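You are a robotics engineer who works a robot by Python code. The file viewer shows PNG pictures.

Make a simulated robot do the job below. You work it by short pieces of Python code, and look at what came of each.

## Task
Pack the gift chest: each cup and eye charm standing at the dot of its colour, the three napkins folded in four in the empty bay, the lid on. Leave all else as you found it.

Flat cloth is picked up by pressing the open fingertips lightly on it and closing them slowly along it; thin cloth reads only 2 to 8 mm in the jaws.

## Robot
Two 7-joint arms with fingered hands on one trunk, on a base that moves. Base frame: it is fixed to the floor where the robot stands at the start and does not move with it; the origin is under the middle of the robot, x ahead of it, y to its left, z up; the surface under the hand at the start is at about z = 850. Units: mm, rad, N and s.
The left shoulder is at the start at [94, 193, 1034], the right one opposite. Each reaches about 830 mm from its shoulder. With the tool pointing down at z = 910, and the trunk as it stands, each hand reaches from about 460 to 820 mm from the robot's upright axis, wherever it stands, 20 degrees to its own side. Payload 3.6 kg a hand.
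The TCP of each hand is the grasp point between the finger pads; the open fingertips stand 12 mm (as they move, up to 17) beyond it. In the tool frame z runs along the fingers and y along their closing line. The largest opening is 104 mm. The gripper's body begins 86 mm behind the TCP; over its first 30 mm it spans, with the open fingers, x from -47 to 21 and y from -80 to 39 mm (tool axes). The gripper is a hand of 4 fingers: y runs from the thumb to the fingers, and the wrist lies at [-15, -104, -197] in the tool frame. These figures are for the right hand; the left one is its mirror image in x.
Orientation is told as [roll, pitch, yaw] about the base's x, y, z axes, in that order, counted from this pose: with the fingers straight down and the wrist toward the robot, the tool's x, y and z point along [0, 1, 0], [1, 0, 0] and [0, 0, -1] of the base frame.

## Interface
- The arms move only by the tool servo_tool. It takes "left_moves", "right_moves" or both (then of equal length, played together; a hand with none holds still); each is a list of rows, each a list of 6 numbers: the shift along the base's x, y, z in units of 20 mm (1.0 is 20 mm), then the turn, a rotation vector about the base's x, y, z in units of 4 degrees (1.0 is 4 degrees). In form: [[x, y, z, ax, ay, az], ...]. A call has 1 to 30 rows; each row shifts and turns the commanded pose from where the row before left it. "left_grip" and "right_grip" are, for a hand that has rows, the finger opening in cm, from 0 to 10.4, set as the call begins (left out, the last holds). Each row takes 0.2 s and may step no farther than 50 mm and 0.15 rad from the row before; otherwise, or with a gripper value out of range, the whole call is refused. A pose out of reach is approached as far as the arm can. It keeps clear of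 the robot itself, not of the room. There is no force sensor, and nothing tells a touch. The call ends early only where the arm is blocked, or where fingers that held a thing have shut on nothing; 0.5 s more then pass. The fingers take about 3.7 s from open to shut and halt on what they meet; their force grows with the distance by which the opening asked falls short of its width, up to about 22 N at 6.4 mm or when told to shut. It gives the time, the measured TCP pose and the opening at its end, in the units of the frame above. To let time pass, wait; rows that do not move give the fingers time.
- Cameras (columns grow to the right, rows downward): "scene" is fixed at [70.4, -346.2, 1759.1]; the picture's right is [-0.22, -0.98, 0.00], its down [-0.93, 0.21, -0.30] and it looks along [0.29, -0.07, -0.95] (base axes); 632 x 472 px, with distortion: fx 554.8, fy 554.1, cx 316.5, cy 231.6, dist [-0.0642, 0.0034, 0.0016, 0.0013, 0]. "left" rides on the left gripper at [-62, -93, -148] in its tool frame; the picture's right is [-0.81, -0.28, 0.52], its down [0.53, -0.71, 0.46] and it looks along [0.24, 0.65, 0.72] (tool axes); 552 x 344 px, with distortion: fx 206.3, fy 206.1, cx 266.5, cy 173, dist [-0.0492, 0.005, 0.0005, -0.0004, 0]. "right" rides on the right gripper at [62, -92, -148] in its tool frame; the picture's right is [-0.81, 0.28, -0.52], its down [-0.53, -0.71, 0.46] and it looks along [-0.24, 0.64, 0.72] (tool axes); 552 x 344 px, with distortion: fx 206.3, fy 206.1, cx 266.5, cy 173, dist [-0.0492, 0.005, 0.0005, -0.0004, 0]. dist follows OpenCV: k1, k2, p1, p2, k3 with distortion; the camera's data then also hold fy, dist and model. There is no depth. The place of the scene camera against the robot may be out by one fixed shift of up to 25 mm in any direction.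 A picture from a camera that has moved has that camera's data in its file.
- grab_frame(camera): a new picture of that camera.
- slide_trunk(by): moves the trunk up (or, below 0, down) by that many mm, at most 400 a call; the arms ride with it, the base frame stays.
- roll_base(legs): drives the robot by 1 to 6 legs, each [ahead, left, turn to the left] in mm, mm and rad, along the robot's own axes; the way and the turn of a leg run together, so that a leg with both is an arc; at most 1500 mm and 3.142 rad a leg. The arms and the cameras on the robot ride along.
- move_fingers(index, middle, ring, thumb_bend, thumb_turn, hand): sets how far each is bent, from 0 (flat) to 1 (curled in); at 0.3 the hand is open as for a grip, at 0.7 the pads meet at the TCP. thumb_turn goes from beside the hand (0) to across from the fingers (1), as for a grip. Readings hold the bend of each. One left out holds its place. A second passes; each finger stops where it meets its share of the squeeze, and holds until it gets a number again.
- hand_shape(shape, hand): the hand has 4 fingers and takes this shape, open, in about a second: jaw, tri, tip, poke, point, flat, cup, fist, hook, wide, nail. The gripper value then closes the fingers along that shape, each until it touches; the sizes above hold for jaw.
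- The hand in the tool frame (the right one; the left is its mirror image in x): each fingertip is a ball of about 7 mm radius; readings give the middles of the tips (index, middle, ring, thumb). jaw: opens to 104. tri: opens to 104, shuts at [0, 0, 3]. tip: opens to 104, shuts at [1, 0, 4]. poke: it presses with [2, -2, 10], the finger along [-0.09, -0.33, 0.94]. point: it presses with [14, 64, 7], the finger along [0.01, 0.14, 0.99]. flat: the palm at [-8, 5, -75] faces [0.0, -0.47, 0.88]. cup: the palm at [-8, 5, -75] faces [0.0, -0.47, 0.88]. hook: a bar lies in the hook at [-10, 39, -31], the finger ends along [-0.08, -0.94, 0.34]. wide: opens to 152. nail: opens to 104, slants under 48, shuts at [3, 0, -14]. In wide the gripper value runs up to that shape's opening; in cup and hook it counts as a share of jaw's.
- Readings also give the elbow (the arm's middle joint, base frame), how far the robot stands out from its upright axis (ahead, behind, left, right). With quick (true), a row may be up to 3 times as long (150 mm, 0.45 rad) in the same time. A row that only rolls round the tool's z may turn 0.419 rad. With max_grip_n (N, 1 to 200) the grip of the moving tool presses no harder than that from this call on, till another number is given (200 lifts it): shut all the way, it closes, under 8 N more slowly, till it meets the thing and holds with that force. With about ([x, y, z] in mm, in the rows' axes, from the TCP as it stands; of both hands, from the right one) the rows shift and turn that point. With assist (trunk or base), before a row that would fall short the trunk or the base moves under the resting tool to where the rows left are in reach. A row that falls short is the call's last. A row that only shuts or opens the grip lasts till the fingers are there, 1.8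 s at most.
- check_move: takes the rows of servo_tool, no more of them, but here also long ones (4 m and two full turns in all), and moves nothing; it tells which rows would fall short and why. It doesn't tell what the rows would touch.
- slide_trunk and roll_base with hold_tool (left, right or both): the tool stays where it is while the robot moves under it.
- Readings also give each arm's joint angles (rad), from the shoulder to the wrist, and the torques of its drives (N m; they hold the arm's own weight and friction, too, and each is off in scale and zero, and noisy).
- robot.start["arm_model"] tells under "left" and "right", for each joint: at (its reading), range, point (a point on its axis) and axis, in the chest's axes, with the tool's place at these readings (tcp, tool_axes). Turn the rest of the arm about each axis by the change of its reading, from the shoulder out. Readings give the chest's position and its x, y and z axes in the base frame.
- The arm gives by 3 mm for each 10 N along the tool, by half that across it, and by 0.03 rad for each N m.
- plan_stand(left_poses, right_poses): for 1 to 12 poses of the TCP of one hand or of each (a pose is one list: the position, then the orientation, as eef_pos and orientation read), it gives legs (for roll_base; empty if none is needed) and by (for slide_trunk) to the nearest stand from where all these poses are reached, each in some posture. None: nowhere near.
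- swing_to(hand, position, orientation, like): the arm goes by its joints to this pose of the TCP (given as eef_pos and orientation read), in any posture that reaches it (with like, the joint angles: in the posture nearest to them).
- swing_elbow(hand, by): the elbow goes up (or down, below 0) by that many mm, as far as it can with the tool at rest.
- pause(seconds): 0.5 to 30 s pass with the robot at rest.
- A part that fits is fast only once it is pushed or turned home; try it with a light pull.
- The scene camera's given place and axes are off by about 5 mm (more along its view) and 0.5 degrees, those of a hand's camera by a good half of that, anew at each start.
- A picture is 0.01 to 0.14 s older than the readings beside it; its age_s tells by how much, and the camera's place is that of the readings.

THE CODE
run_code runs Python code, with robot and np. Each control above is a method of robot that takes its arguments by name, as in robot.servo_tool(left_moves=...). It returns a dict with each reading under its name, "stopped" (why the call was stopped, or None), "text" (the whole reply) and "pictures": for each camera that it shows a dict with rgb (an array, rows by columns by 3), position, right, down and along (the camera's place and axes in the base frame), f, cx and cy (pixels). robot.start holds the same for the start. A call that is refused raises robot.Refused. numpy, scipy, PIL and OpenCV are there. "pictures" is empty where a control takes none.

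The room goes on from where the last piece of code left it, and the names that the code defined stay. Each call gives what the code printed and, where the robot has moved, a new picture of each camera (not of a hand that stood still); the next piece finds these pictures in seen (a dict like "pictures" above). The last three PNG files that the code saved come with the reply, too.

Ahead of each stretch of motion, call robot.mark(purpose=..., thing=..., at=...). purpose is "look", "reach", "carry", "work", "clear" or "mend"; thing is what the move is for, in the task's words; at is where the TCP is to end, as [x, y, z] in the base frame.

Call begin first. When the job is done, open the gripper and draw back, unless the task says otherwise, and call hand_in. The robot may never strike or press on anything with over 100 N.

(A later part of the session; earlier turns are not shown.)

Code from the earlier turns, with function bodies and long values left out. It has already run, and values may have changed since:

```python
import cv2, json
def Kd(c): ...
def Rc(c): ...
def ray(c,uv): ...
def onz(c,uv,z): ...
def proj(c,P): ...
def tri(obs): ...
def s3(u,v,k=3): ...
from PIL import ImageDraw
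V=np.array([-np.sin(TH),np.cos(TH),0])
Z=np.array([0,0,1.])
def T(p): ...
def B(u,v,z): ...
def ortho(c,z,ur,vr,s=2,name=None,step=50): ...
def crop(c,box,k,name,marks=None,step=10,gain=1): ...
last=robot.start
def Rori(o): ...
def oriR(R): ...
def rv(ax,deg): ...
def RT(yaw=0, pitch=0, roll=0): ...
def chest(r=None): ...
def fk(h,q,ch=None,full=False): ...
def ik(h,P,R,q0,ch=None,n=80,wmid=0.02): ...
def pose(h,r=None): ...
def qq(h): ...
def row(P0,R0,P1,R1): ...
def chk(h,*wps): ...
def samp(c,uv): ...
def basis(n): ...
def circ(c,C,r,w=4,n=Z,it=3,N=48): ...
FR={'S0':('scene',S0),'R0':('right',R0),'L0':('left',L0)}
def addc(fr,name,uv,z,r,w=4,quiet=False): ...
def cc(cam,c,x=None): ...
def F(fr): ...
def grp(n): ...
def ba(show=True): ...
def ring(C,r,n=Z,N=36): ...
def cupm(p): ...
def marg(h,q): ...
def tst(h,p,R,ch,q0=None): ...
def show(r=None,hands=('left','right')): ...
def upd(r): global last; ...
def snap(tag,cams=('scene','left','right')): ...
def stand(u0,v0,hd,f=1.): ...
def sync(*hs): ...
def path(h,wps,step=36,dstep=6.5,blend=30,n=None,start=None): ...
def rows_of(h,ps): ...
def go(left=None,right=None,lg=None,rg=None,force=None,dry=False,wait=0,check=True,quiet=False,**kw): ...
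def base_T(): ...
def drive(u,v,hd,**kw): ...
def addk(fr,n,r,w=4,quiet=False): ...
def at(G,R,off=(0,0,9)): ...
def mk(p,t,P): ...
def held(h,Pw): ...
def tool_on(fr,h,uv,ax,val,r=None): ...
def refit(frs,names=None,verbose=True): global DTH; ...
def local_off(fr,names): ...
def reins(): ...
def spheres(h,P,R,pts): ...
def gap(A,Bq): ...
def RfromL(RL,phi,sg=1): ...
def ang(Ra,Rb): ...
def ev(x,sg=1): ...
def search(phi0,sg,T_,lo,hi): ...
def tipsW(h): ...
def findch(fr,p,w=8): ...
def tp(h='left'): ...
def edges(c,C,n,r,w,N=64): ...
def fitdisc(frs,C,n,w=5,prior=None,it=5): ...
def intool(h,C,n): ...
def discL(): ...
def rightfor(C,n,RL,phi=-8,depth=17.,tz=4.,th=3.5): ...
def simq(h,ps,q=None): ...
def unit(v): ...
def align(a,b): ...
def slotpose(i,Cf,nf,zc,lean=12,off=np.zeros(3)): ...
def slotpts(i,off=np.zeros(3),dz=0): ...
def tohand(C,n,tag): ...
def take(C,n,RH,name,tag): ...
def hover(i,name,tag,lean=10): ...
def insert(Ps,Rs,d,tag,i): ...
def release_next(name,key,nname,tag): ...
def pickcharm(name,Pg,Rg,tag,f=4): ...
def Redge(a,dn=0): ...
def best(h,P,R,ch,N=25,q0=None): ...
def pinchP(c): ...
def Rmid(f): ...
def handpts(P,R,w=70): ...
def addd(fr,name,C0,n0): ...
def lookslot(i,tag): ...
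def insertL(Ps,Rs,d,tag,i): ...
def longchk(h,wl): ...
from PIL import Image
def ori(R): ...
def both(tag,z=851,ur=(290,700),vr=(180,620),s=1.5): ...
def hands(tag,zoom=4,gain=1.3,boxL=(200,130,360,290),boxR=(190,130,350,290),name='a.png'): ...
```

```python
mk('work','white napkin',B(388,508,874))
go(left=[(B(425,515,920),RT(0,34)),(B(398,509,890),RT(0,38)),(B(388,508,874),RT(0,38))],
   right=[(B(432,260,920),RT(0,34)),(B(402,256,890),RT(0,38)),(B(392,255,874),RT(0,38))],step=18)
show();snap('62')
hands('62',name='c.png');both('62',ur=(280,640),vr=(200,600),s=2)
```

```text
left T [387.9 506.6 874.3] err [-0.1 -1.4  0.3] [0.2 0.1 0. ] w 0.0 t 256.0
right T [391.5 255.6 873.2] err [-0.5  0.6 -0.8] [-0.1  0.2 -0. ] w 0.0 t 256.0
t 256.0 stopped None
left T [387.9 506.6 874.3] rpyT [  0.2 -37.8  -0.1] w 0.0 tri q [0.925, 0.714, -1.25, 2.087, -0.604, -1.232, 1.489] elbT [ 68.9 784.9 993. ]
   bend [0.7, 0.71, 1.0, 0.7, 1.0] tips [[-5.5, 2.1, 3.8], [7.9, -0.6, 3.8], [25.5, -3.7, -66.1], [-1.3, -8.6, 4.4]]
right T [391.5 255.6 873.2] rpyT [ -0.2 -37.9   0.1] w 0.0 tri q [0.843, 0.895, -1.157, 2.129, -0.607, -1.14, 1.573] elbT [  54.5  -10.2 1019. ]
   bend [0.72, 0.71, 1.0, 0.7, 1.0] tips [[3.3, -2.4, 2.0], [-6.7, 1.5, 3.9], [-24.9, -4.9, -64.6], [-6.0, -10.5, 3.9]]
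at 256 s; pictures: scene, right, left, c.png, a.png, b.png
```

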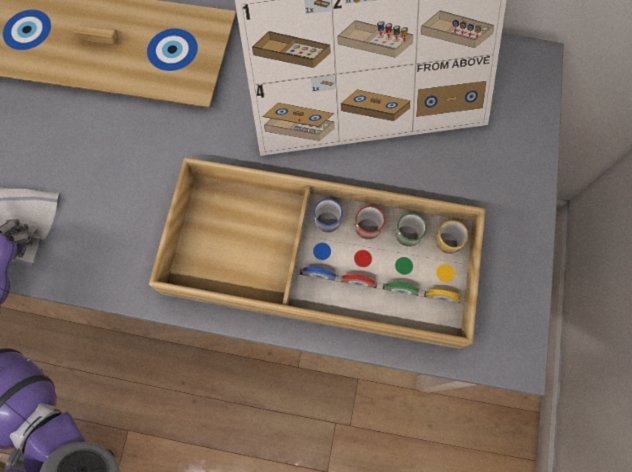

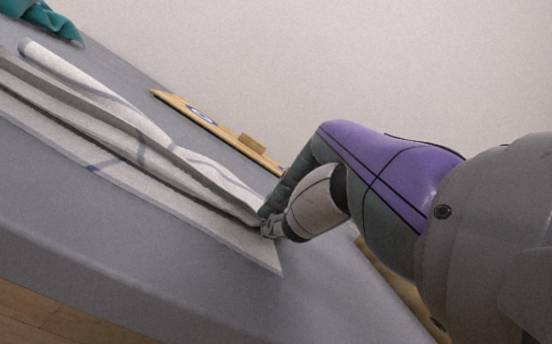

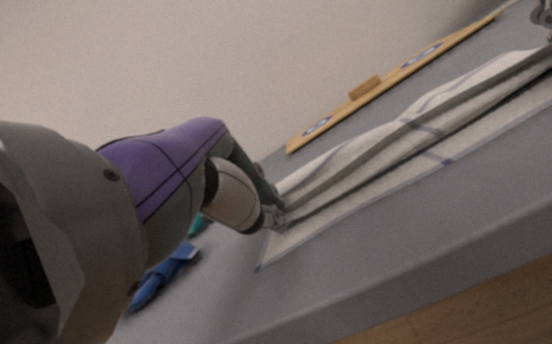

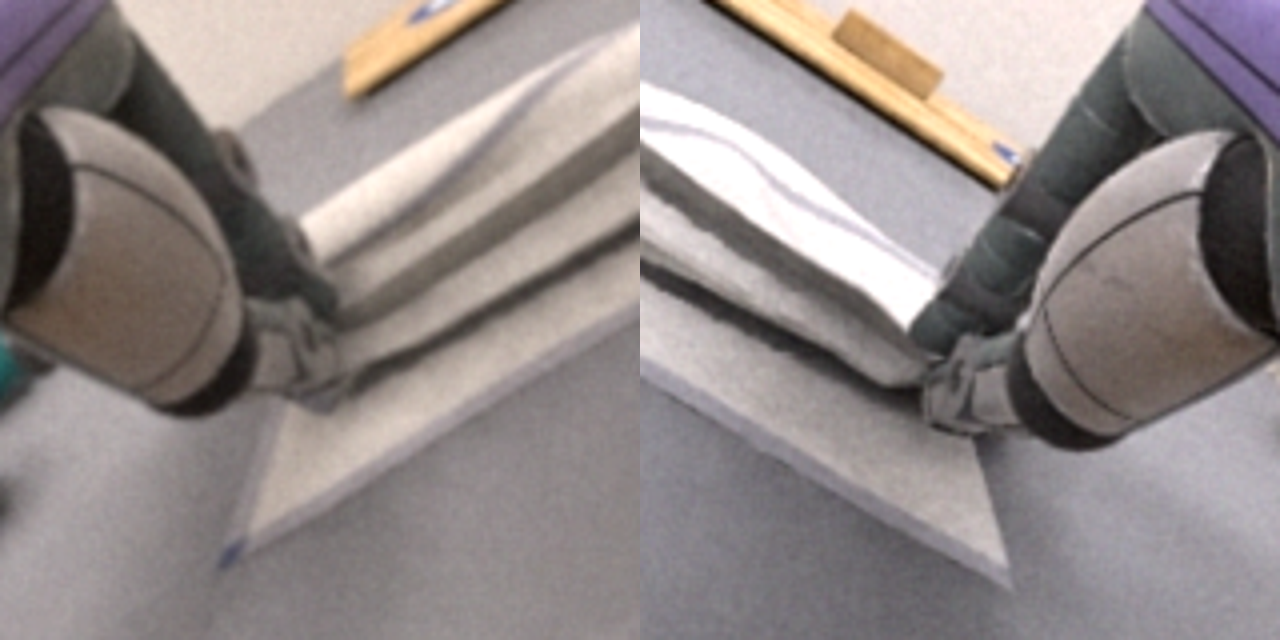

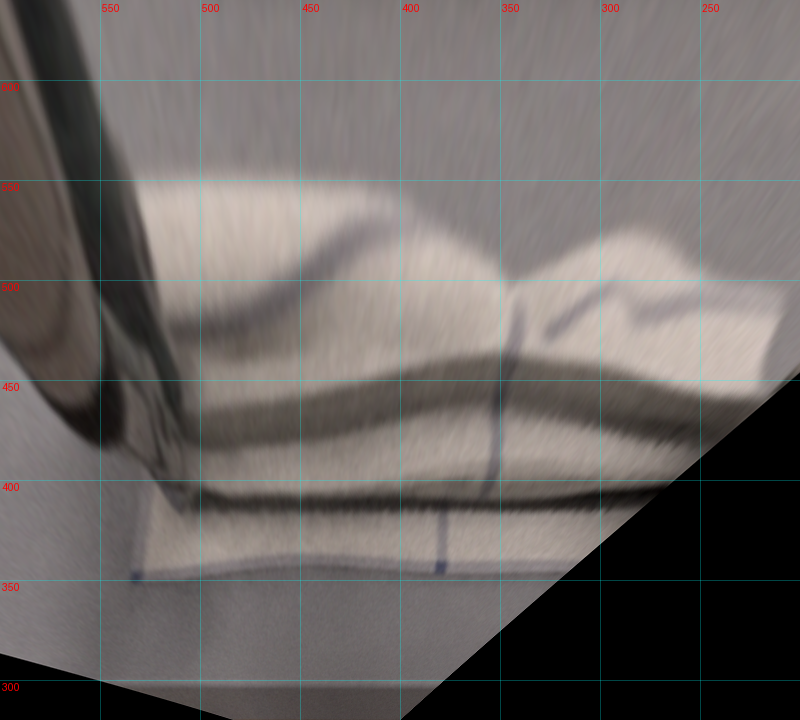

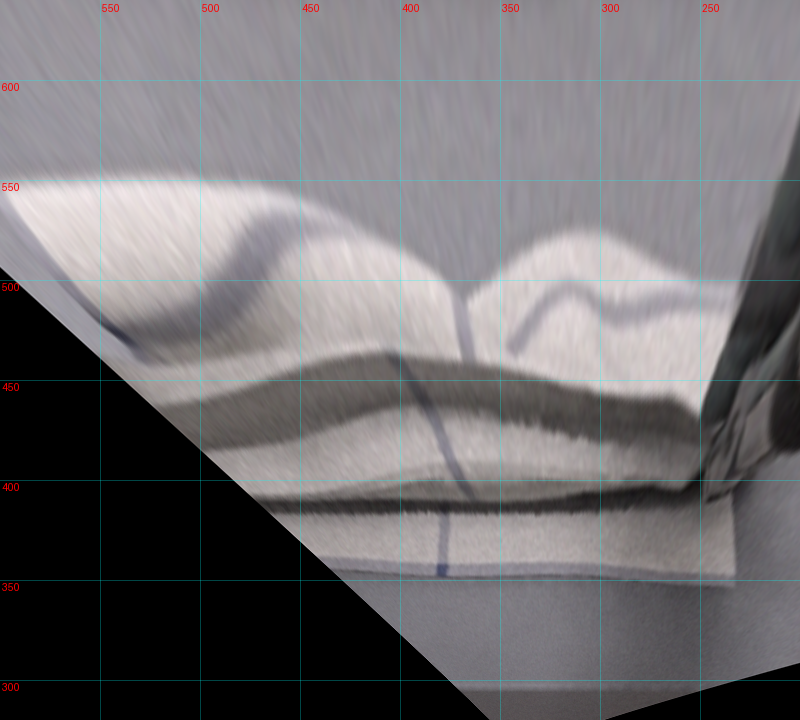

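```python
mk('clear','white napkin',B(340,520,900))
go(left=[(B(378,512,878),RT(0,38))],right=[(B(382,252,878),RT(0,38))],lg=26,rg=26,n=5,wait=1)
show();snap('63')
hands('63',name='c.png');both('63',ur=(280,640),vr=(200,600),s=2)
```

```text
left T [377.8 511.2 877.5] err [-0.2 -0.8 -0.5] [ 0.3  0.1 -0. ] w 26.0 t 257.3
right T [381.8 251.5 877.5] err [-0.2 -0.5 -0.5] [-0.1  0.2 -0. ] w 27.1 t 257.3
t 257.3 stopped None
left T [377.8 511.2 877.5] rpyT [  0.3 -37.8  -0.2] w 26.0 tri q [0.906, 0.74, -1.248, 2.129, -0.613, -1.246, 1.485] elbT [ 62.6 792.  994. ]
   bend [0.6, 0.6, 0.95, 0.6, 1.0] tips [[-9.1, 20.3, 3.4], [8.6, 19.5, 3.4], [24.9, -6.6, -54.7], [-0.1, -20.7, 3.3]]
right T [381.8 251.5 877.5] rpyT [ -0.2 -37.9   0.1] w 27.1 tri q [0.824, 0.923, -1.154, 2.169, -0.613, -1.154, 1.574] elbT [  48.8  -17.  1023. ]
   bend [0.6, 0.6, 0.95, 0.59, 1.0] tips [[8.9, 20.3, 4.0], [-7.9, 20.3, 4.5], [-25.0, -6.7, -56.3], [0.1, -21.5, 2.9]]
at 257 s; pictures: scene, right, left, c.png, a.png, b.png
```

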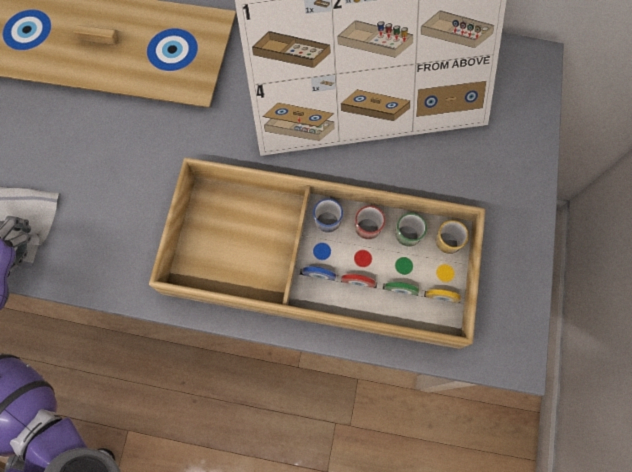

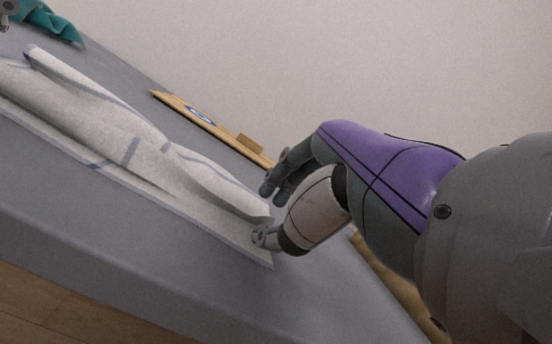

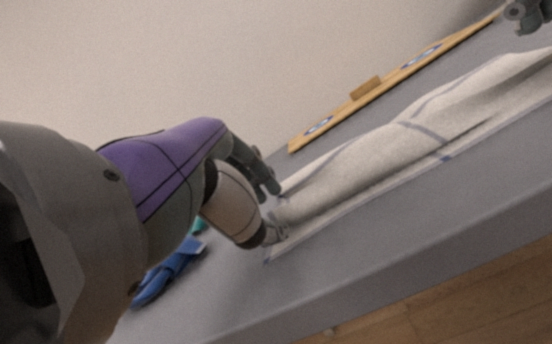

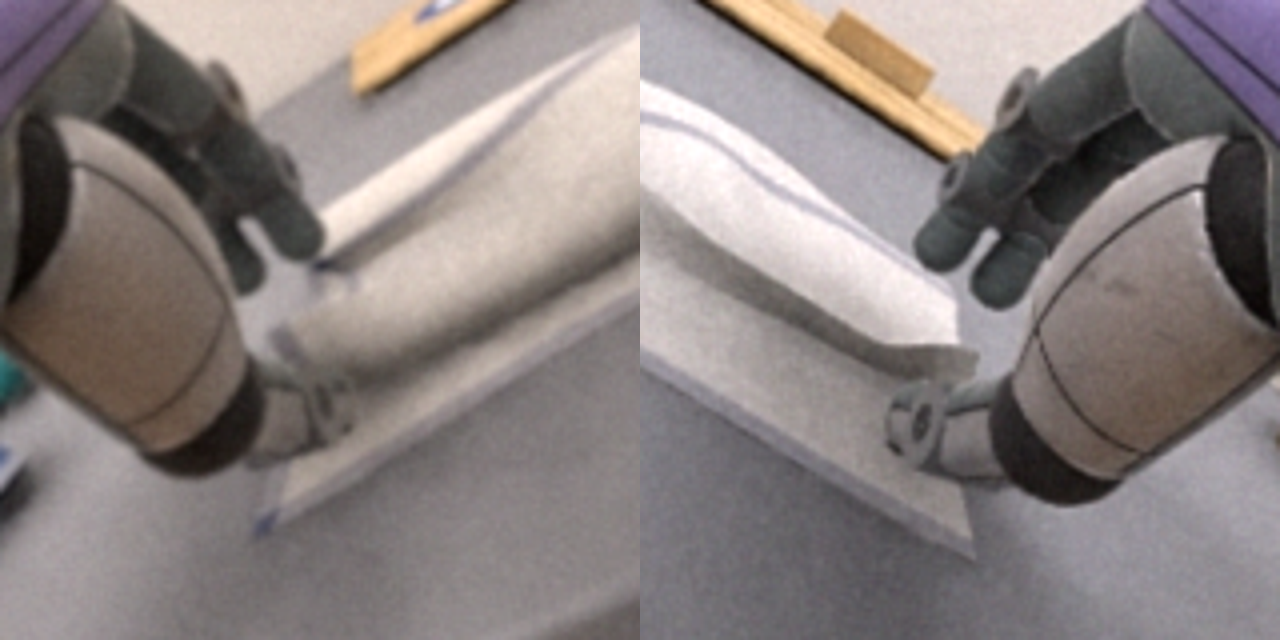

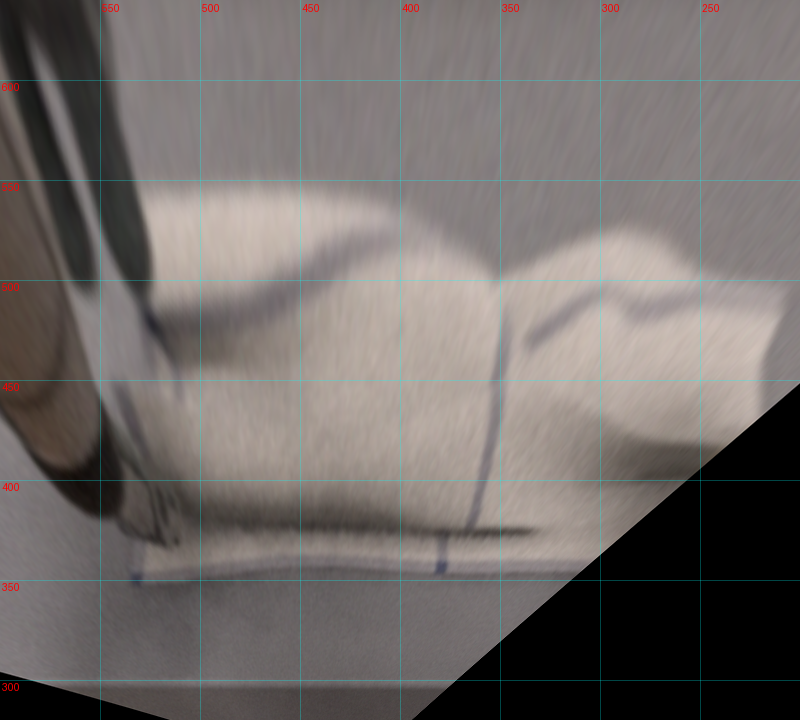

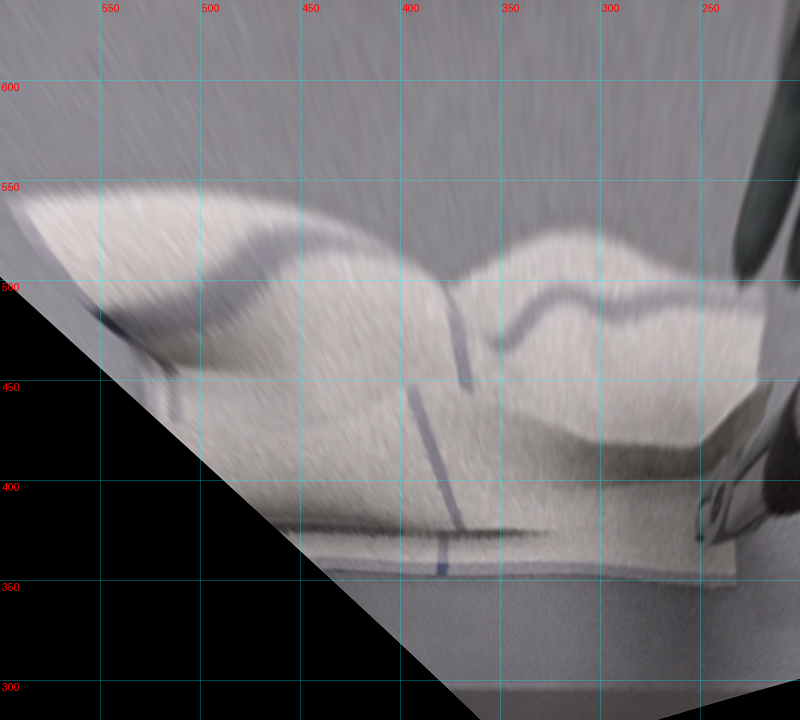

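```python
mk('clear','white napkin',B(400,540,950))
go(left=[(B(365,518,895),RT(0,34)),(B(400,540,950),RT(0,0))],right=[(B(369,246,895),RT(0,34)),(B(400,225,950),RT(0,0))])
snap('64');both('64',z=855,ur=(300,560),vr=(190,590),s=2.5)
```

```text
left T [399.6 539.3 949.8] err [-0.4 -0.7 -0.2] [-0.2 -0.1  0. ] w 26.0 t 259.4
right T [399.7 225.  950.2] err [-0.3 -0.   0.2] [-0.3 -0.   0. ] w 27.1 t 259.4
at 259 s; pictures: scene, right, left, a.png, b.png
```

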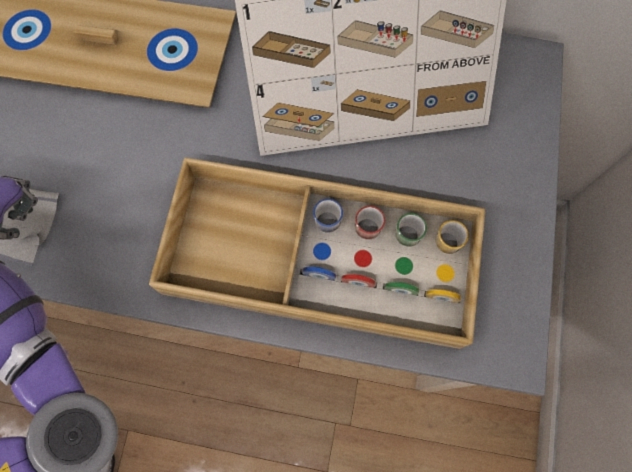

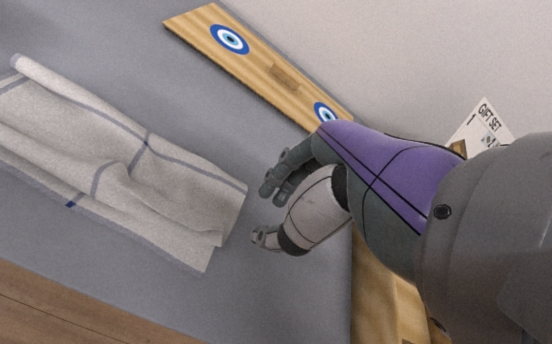

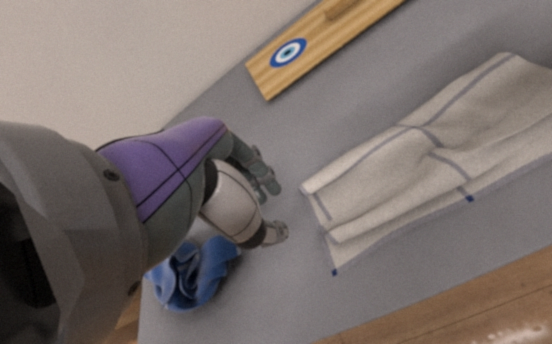

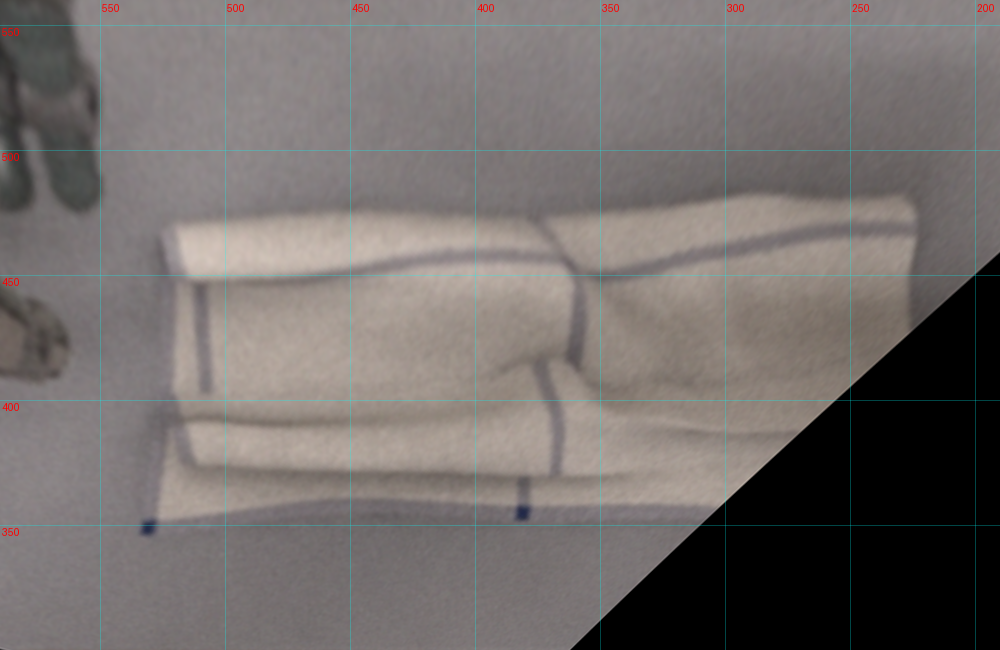

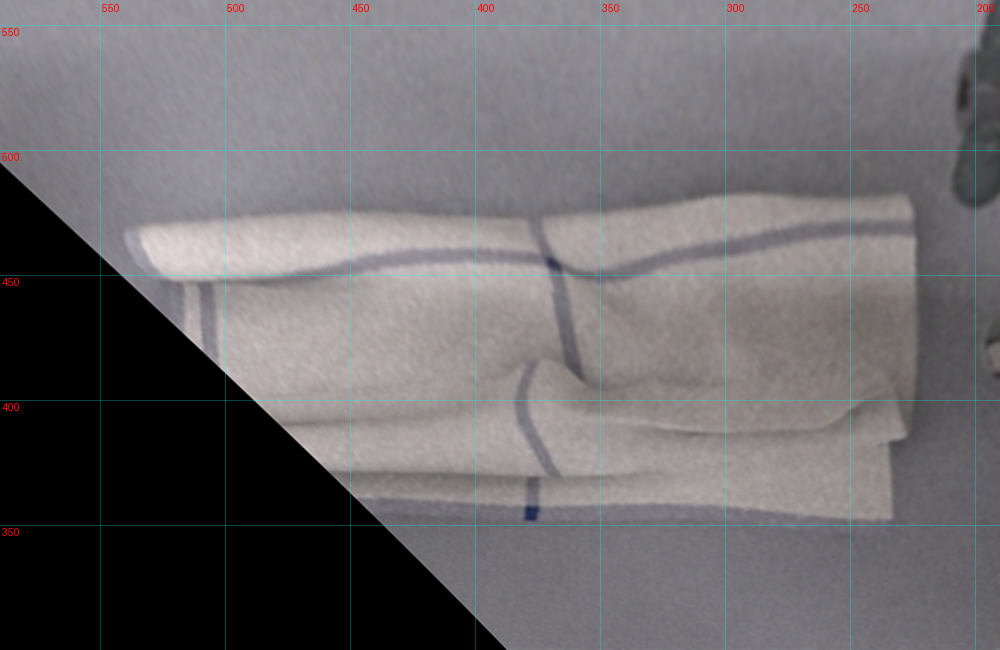

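```python
crop(FR['L64'][1],(285,150,405,290),7,'a.png',gain=1.25)
crop(FR['R64'][1],(0,40,120,150),7,'b.png',gain=1.25)
crop(FR['R64'][1],(130,130,270,290),6,'c.png',gain=1.25)
```

```text
at 259 s; pictures: a.png, b.png, c.png
```

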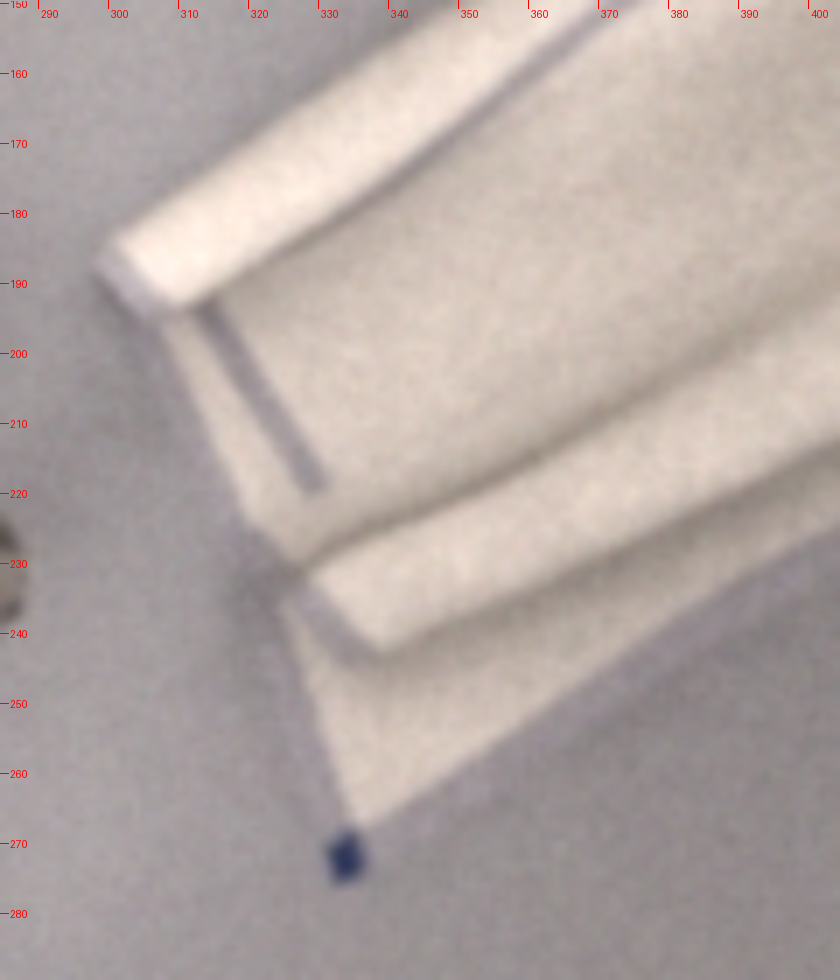

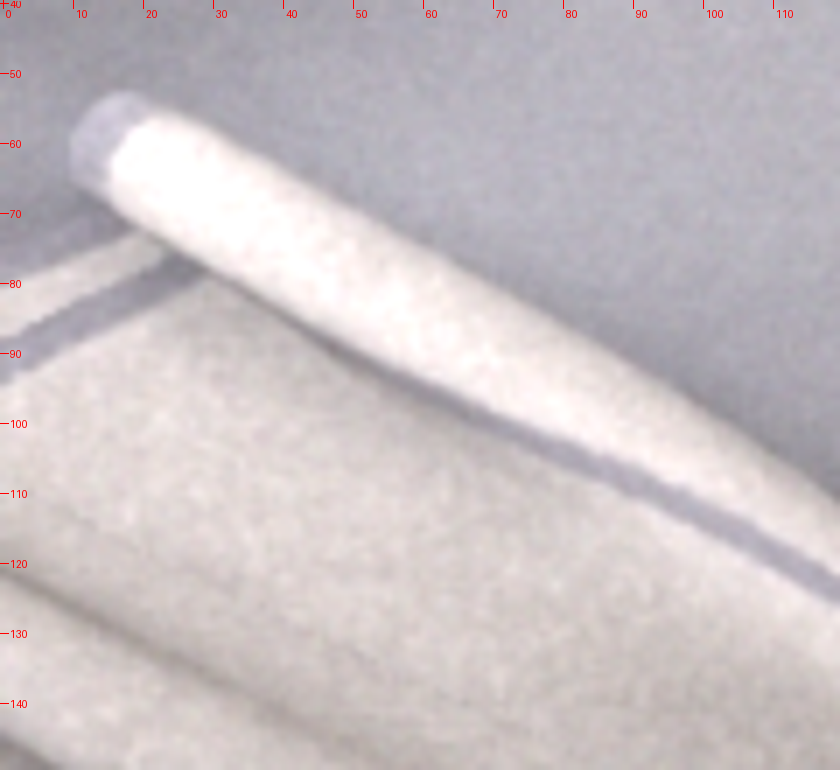

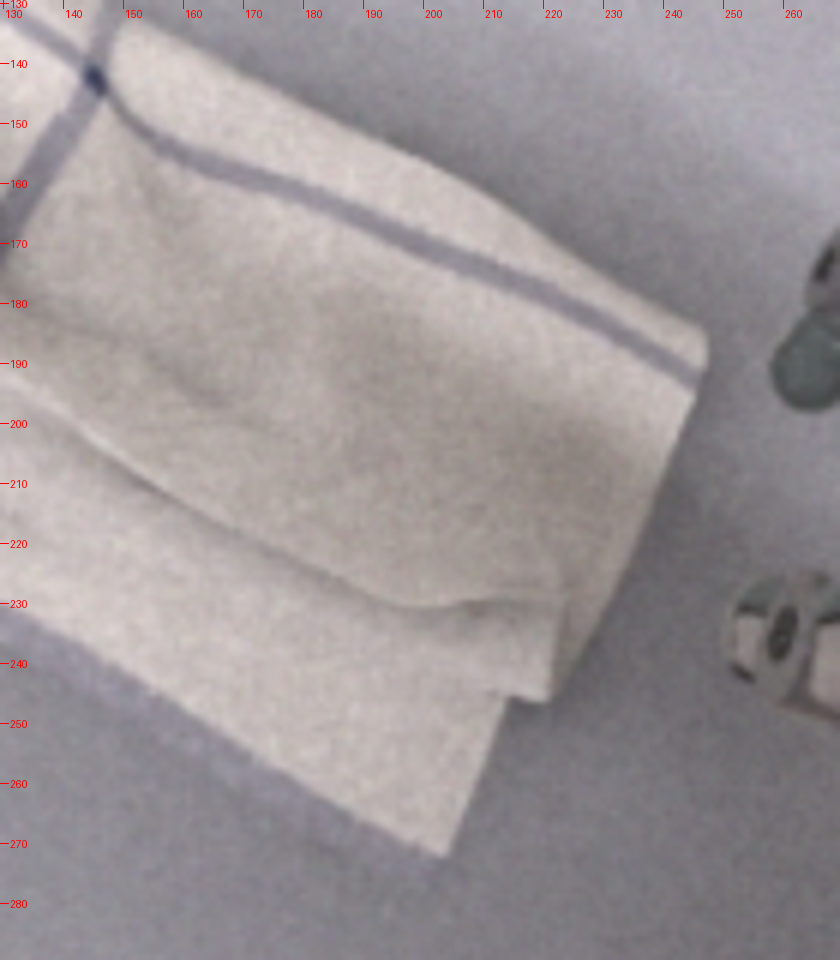

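```python
Lc,Rc_=F('L64'),F('R64')
for a,b in (((301,184),(21,56)),((305,189),(15.5,62)),((309,194),(15.5,67))):
    p,e=tri([(Lc,a),(Rc_,b)]);print(T(p),e)
for uv in ((247,186),(246,193),(222,228),(221,246),(204,272)): print(uv,T(onz(Rc_,uv,855)))
ch=chest(last)
for h,P,y in (('left',(400,470,870),45),('right',(590,290,870),45),('left',(400,470,1030),45),('right',(590,290,1030),45),('left',(590,470,870),-45),('right',(400,290,870),-45),
             ('left',(540,420,862),-67),('right',(450,330,862),-23),('left',(450,420,862),23),('right',(540,330,862),67),('left',(520,380,862),-80),('right',(400,380,862),80),('left',(400,380,862),-80),('right',(520,380,862),80)):
    print(h,P,y,tst(h,B(*P),RT(y),ch,qq(h)), longchk(h,[(B(*P),RT(y))])[:150])
```

```text
[455.5 516.7 873.5] [0.9, 1.1]
[447.6 515.5 870.4] [0.9, 1.2]
[443.8 514.8 864.5] [0.5, 0.6]
(247, 186) [480.7 227.5 855. ]
(246, 193) [469.2 224.6 855. ]
(222, 228) [406.3 235.2 855. ]
(221, 246) [386.3 227.2 855. ]
(204, 272) [353.1 233.  855. ]
left (400, 470, 870) 45 ok 0.29/j6 q4=1.68 ez1142 every row is in reach
right (590, 290, 870) 45 ok 0.52/j4 q4=0.55 ez1104 every row is in reach
left (400, 470, 1030) 45 ok 0.30/j6 q4=1.80 ez1289 every row is in reach
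right (590, 290, 1030) 45 ok 0.75/j2 q4=0.79 ez1167 every row is in reach
left (590, 470, 870) -45 ok 0.16/j4 q4=0.19 ez1136 every row is in reach
right (400, 290, 870) -45 ok 0.29/j6 q4=1.82 ez1137 every row is in reach
left (540, 420, 862) -67 ok 0.45/j2 q4=0.51 ez1101 every row is in reach
right (450, 330, 862) -23 ok 0.37/j6 q4=1.66 ez1031 every row is in reach
left (450, 420, 862) 23 ok 0.35/j6 q4=1.50 ez1027 every row is in reach
right (540, 330, 862) 67 ok 0.68/j2 q4=0.72 ez1087 every row is in reach
left (520, 380, 862) -80 X 1 every row is in reach
right (400, 380, 862) 80 ok 0.92/j6 q4=1.53 ez1057 every row is in reach
left (400, 380, 862) -80 ok 0.78/j2 q4=1.43 ez1053 every row is in reach
right (520, 380, 862) 80 ok 0.57/j2 q4=0.63 ez1093 every row is in reach
at 259 s; pictures: scene
```

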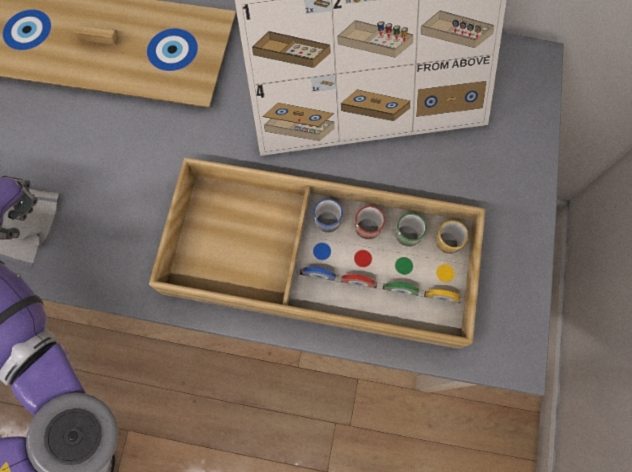

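```python
mk('mend','white napkin',B(453,498,863))
go(left=[(B(450,502,900),RT(0)),(B(453,498,863),RT(0),16)],right=[(B(462,243,900),RT(0)),(B(466,245,861),RT(0),16)],lg=32,rg=35)
snap('65')
go(left=[],right=[],lg=0,rg=0,force=16,wait=7)
show();snap('66');hands('65',name='a.png');hands('66',name='b.png')
```

```text
left T [452.5 497.2 862.9] err [-0.5 -0.8 -0.1] [-0.2 -0.2  0. ] w 30.8 t 261.1
right T [466.2 245.3 862.5] err [0.2 0.3 1.5] [-0.3 -0.   0. ] w 35.2 t 261.1
left T [452.6 496.8 863.7] err [-0.4 -1.2  0.7] [-0.3 -0.1  0. ] w 0.0 t 264.5
right T [466.8 246.9 863.6] err [0.8 1.9 2.6] [-0.2 -0.4  0. ] w 0.0 t 264.5
t 264.5 stopped None
left T [452.6 496.8 863.7] rpyT [-0.2 -0.2  0. ] w 0.0 tri q [1.292, 0.517, -1.093, 1.698, 0.447, -1.339, 0.997] elbT [ 165.6  735.2 1037. ]
   bend [0.69, 0.71, 1.0, 0.7, 1.0] tips [[-11.2, 3.3, 3.3], [5.4, 3.7, 4.8], [24.9, -5.4, -65.8], [-1.2, -10.2, 4.6]]
right T [466.8 246.9 863.6] rpyT [ 0.  -0.4  0. ] w 0.0 tri q [1.288, 0.73, -1.072, 1.714, 0.553, -1.21, 0.942] elbT [ 153.9   29.6 1059. ]
   bend [0.7, 0.71, 1.0, 0.7, 1.0] tips [[5.5, 2.5, 3.4], [-9.0, 2.6, 4.2], [-24.7, -5.1, -65.5], [-2.6, -11.8, 3.4]]
at 265 s; pictures: scene, right, left, a.png, b.png
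```

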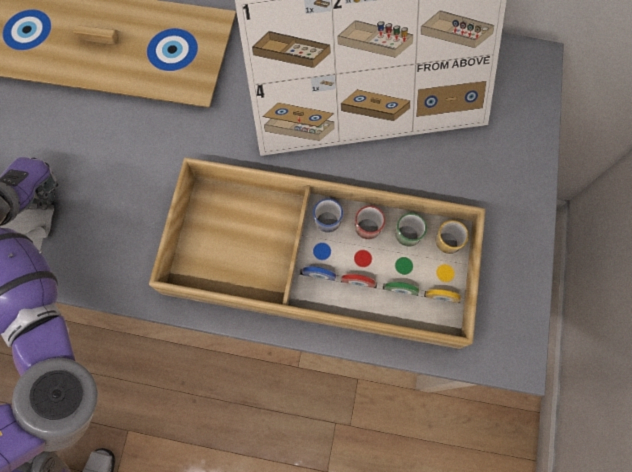

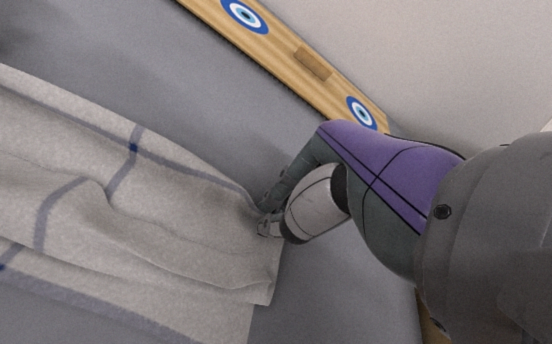

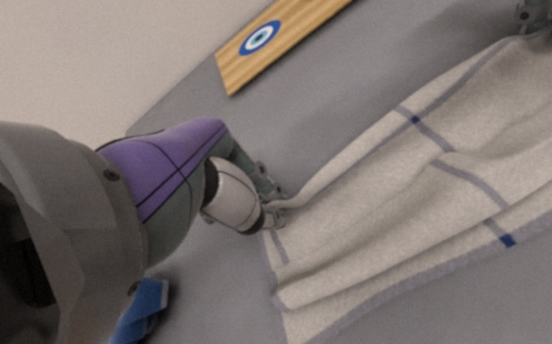

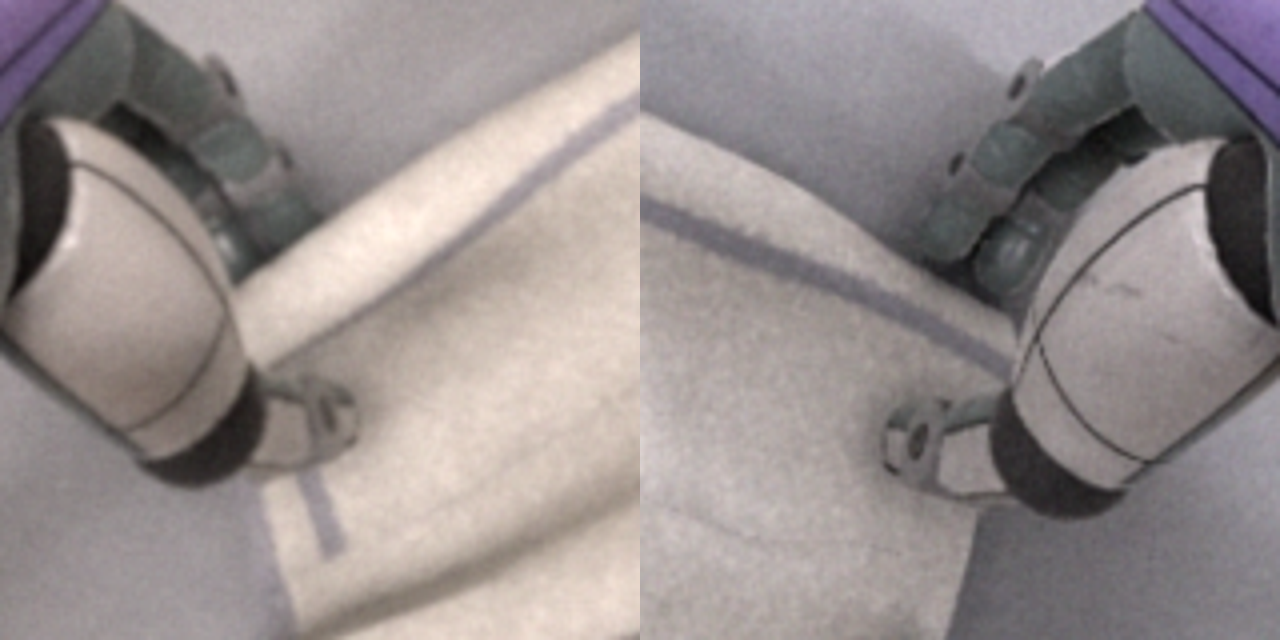

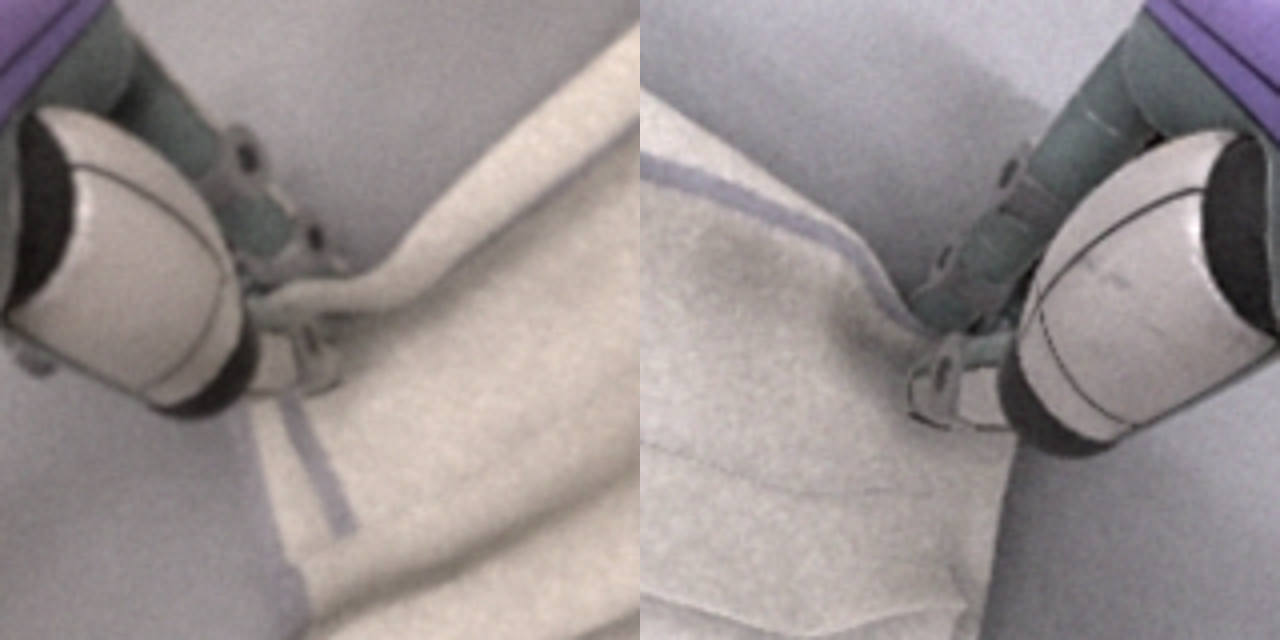

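```python
mk('mend','white napkin',B(530,497,1035))
go(left=[(B(452,497,900),RT(0)),(B(470,497,980),RT(0)),(B(530,497,1035),RT(0))],right=[(B(464,246,900),RT(0)),(B(472,246,980),RT(0)),(B(530,246,1035),RT(0))],step=24,wait=2)
show();snap('67')
def big(tag,k=2,gain=1.15):
    for c,n in (('L','a.png'),('R','b.png')):
        Image.fromarray(np.clip(FR[c+tag][1]['rgb']*gain,0,255).astype('u1')).resize((552*k,344*k),Image.BICUBIC).save(n)
def vert(c,P0,e1,ar,zr,s,name,step=50):
    # rectified view of the vertical plane through P0 along e1 (picture's left = +e1)
    a=np.arange(ar[1],ar[0],-1/s);zs=np.arange(zr[1],zr[0],-1/s);zz,aa=np.meshgrid(zs,a,indexing='ij')
    P=P0*[1,1,0]+aa[...,None]*e1+zz[...,None]*Z
    q=(P-np.array(c['position']))@Rc(c);K,d=Kd(c);x=q[...,0]/q[...,2];y=q[...,1]/q[...,2];r2=x*x+y*y;f=1+d[0]*r2+d[1]*r2*r2
    mx=(K[0,0]*x*f+K[0,2]).astype('f4');my=(K[1,1]*y*f+K[1,2]).astype('f4');mx[(q[...,2]<=0)|(r2>4)]=-10
    I=Image.fromarray(cv2.remap(c['rgb'],mx,my,cv2.INTER_CUBIC));D=ImageDraw.Draw(I,'RGBA')
    for z in np.arange(np.ceil(zr[0]/step)*step,zr[1],step):
        y=(zr[1]-z)*s;D.line([(0,y),(I.width,y)],fill=(0,255,255,70));D.text((2,y+1),str(int(z)),fill=(255,0,0))
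    for v in np.arange(np.ceil(ar[0]/step)*step,ar[1],step):
        x=(ar[1]-v)*s;D.line([(x,0),(x,I.height)],fill=(0,255,255,70));D.text((x+2,2),str(int(v)),fill=(255,0,0))
    I.save(name)
vert(F('L67'),B(530,0,0),V,(190,560),(840,1070),2.5,'a.png');vert(F('R67'),B(530,0,0),V,(190,560),(840,1070),2.5,'b.png')
```

```text
left T [ 529.3  495.9 1035.5] err [-0.7 -1.1  0.5] [-0.3 -0.   0. ] w 0.0 t 267.0
right T [ 530.1  246.6 1034.5] err [ 0.1  0.6 -0.5] [-0.2 -0.   0. ] w 0.0 t 267.0
t 267.0 stopped None
left T [ 529.3  495.9 1035.5] rpyT [-0.2 -0.1  0. ] w 0.0 tri q [1.656, 0.374, -0.956, 1.438, 0.688, -1.527, 0.768] elbT [ 228.9  697.3 1128. ]
   bend [0.69, 0.71, 1.0, 0.7, 1.0] tips [[-11.0, 1.8, 4.4], [5.4, 3.7, 4.8], [24.9, -5.4, -65.8], [-1.2, -10.2, 4.6]]
right T [ 530.1  246.6 1034.5] rpyT [-0.2 -0.1  0. ] w 0.0 tri q [1.648, 0.611, -0.96, 1.522, 0.801, -1.466, 0.721] elbT [ 213.4   60.8 1135. ]
   bend [0.7, 0.71, 1.0, 0.7, 1.0] tips [[5.5, 2.5, 3.4], [-9.0, 2.6, 4.2], [-24.7, -5.1, -65.5], [-2.6, -11.8, 3.4]]
at 267 s; pictures: scene, right, left, a.png, b.png
```

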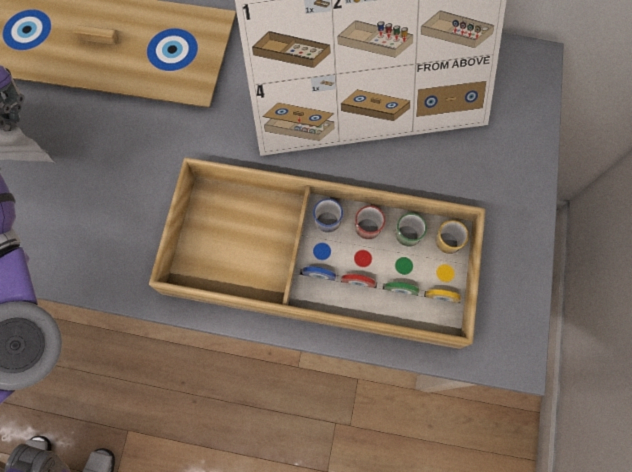

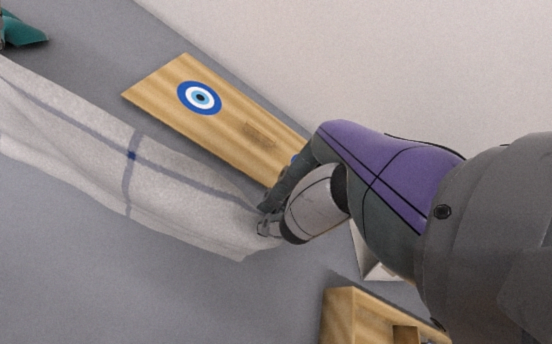

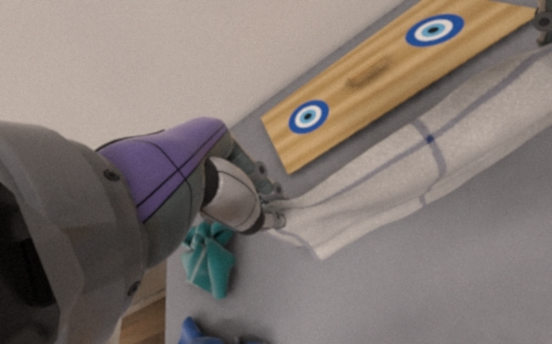

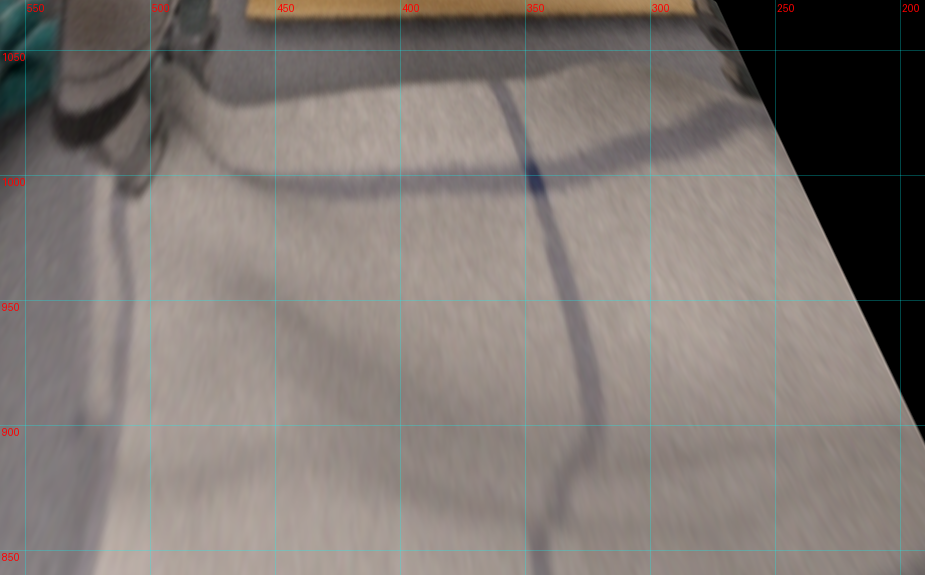

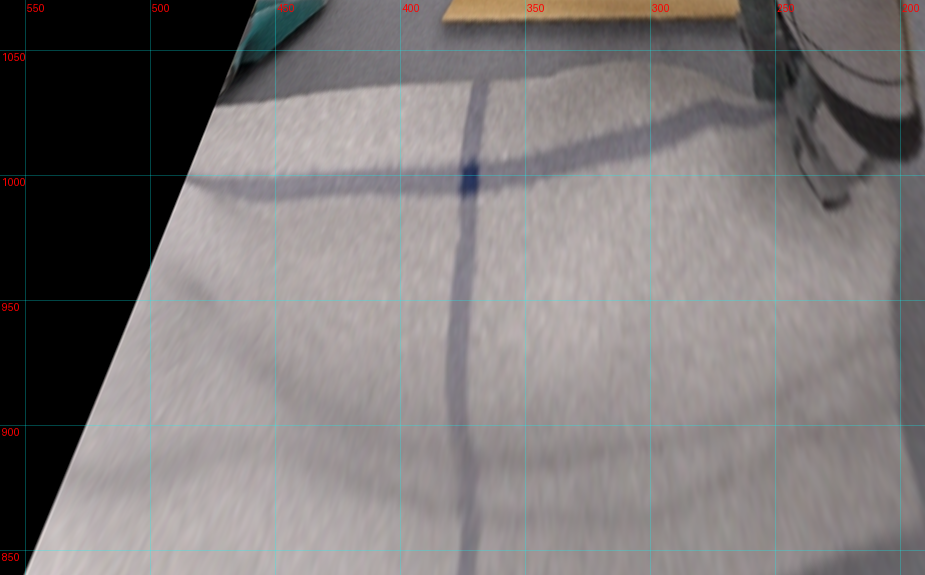

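```python
crop(FR['L67'][1],(250,20,552,280),4,'a.png',gain=1.25,step=20)
crop(FR['R67'][1],(0,40,300,280),4,'b.png',gain=1.25,step=20)
crop(FR['S67'][1],(0,60,100,200),7,'c.png',gain=1.25)
Lc,Rc_=F('L67'),F('R67')
for a,b in (((430,139),(131.5,156)),((423,205),(128,217))):
    p,e=tri([(Lc,a),(Rc_,b)]);print(T(p),e)
```

```text
[ 513.2  361.2 1030.2] [0.1, 0.1]
[513.3 359.3 886. ] [0.4, 0.4]
at 267 s; pictures: a.png, b.png, c.png
```

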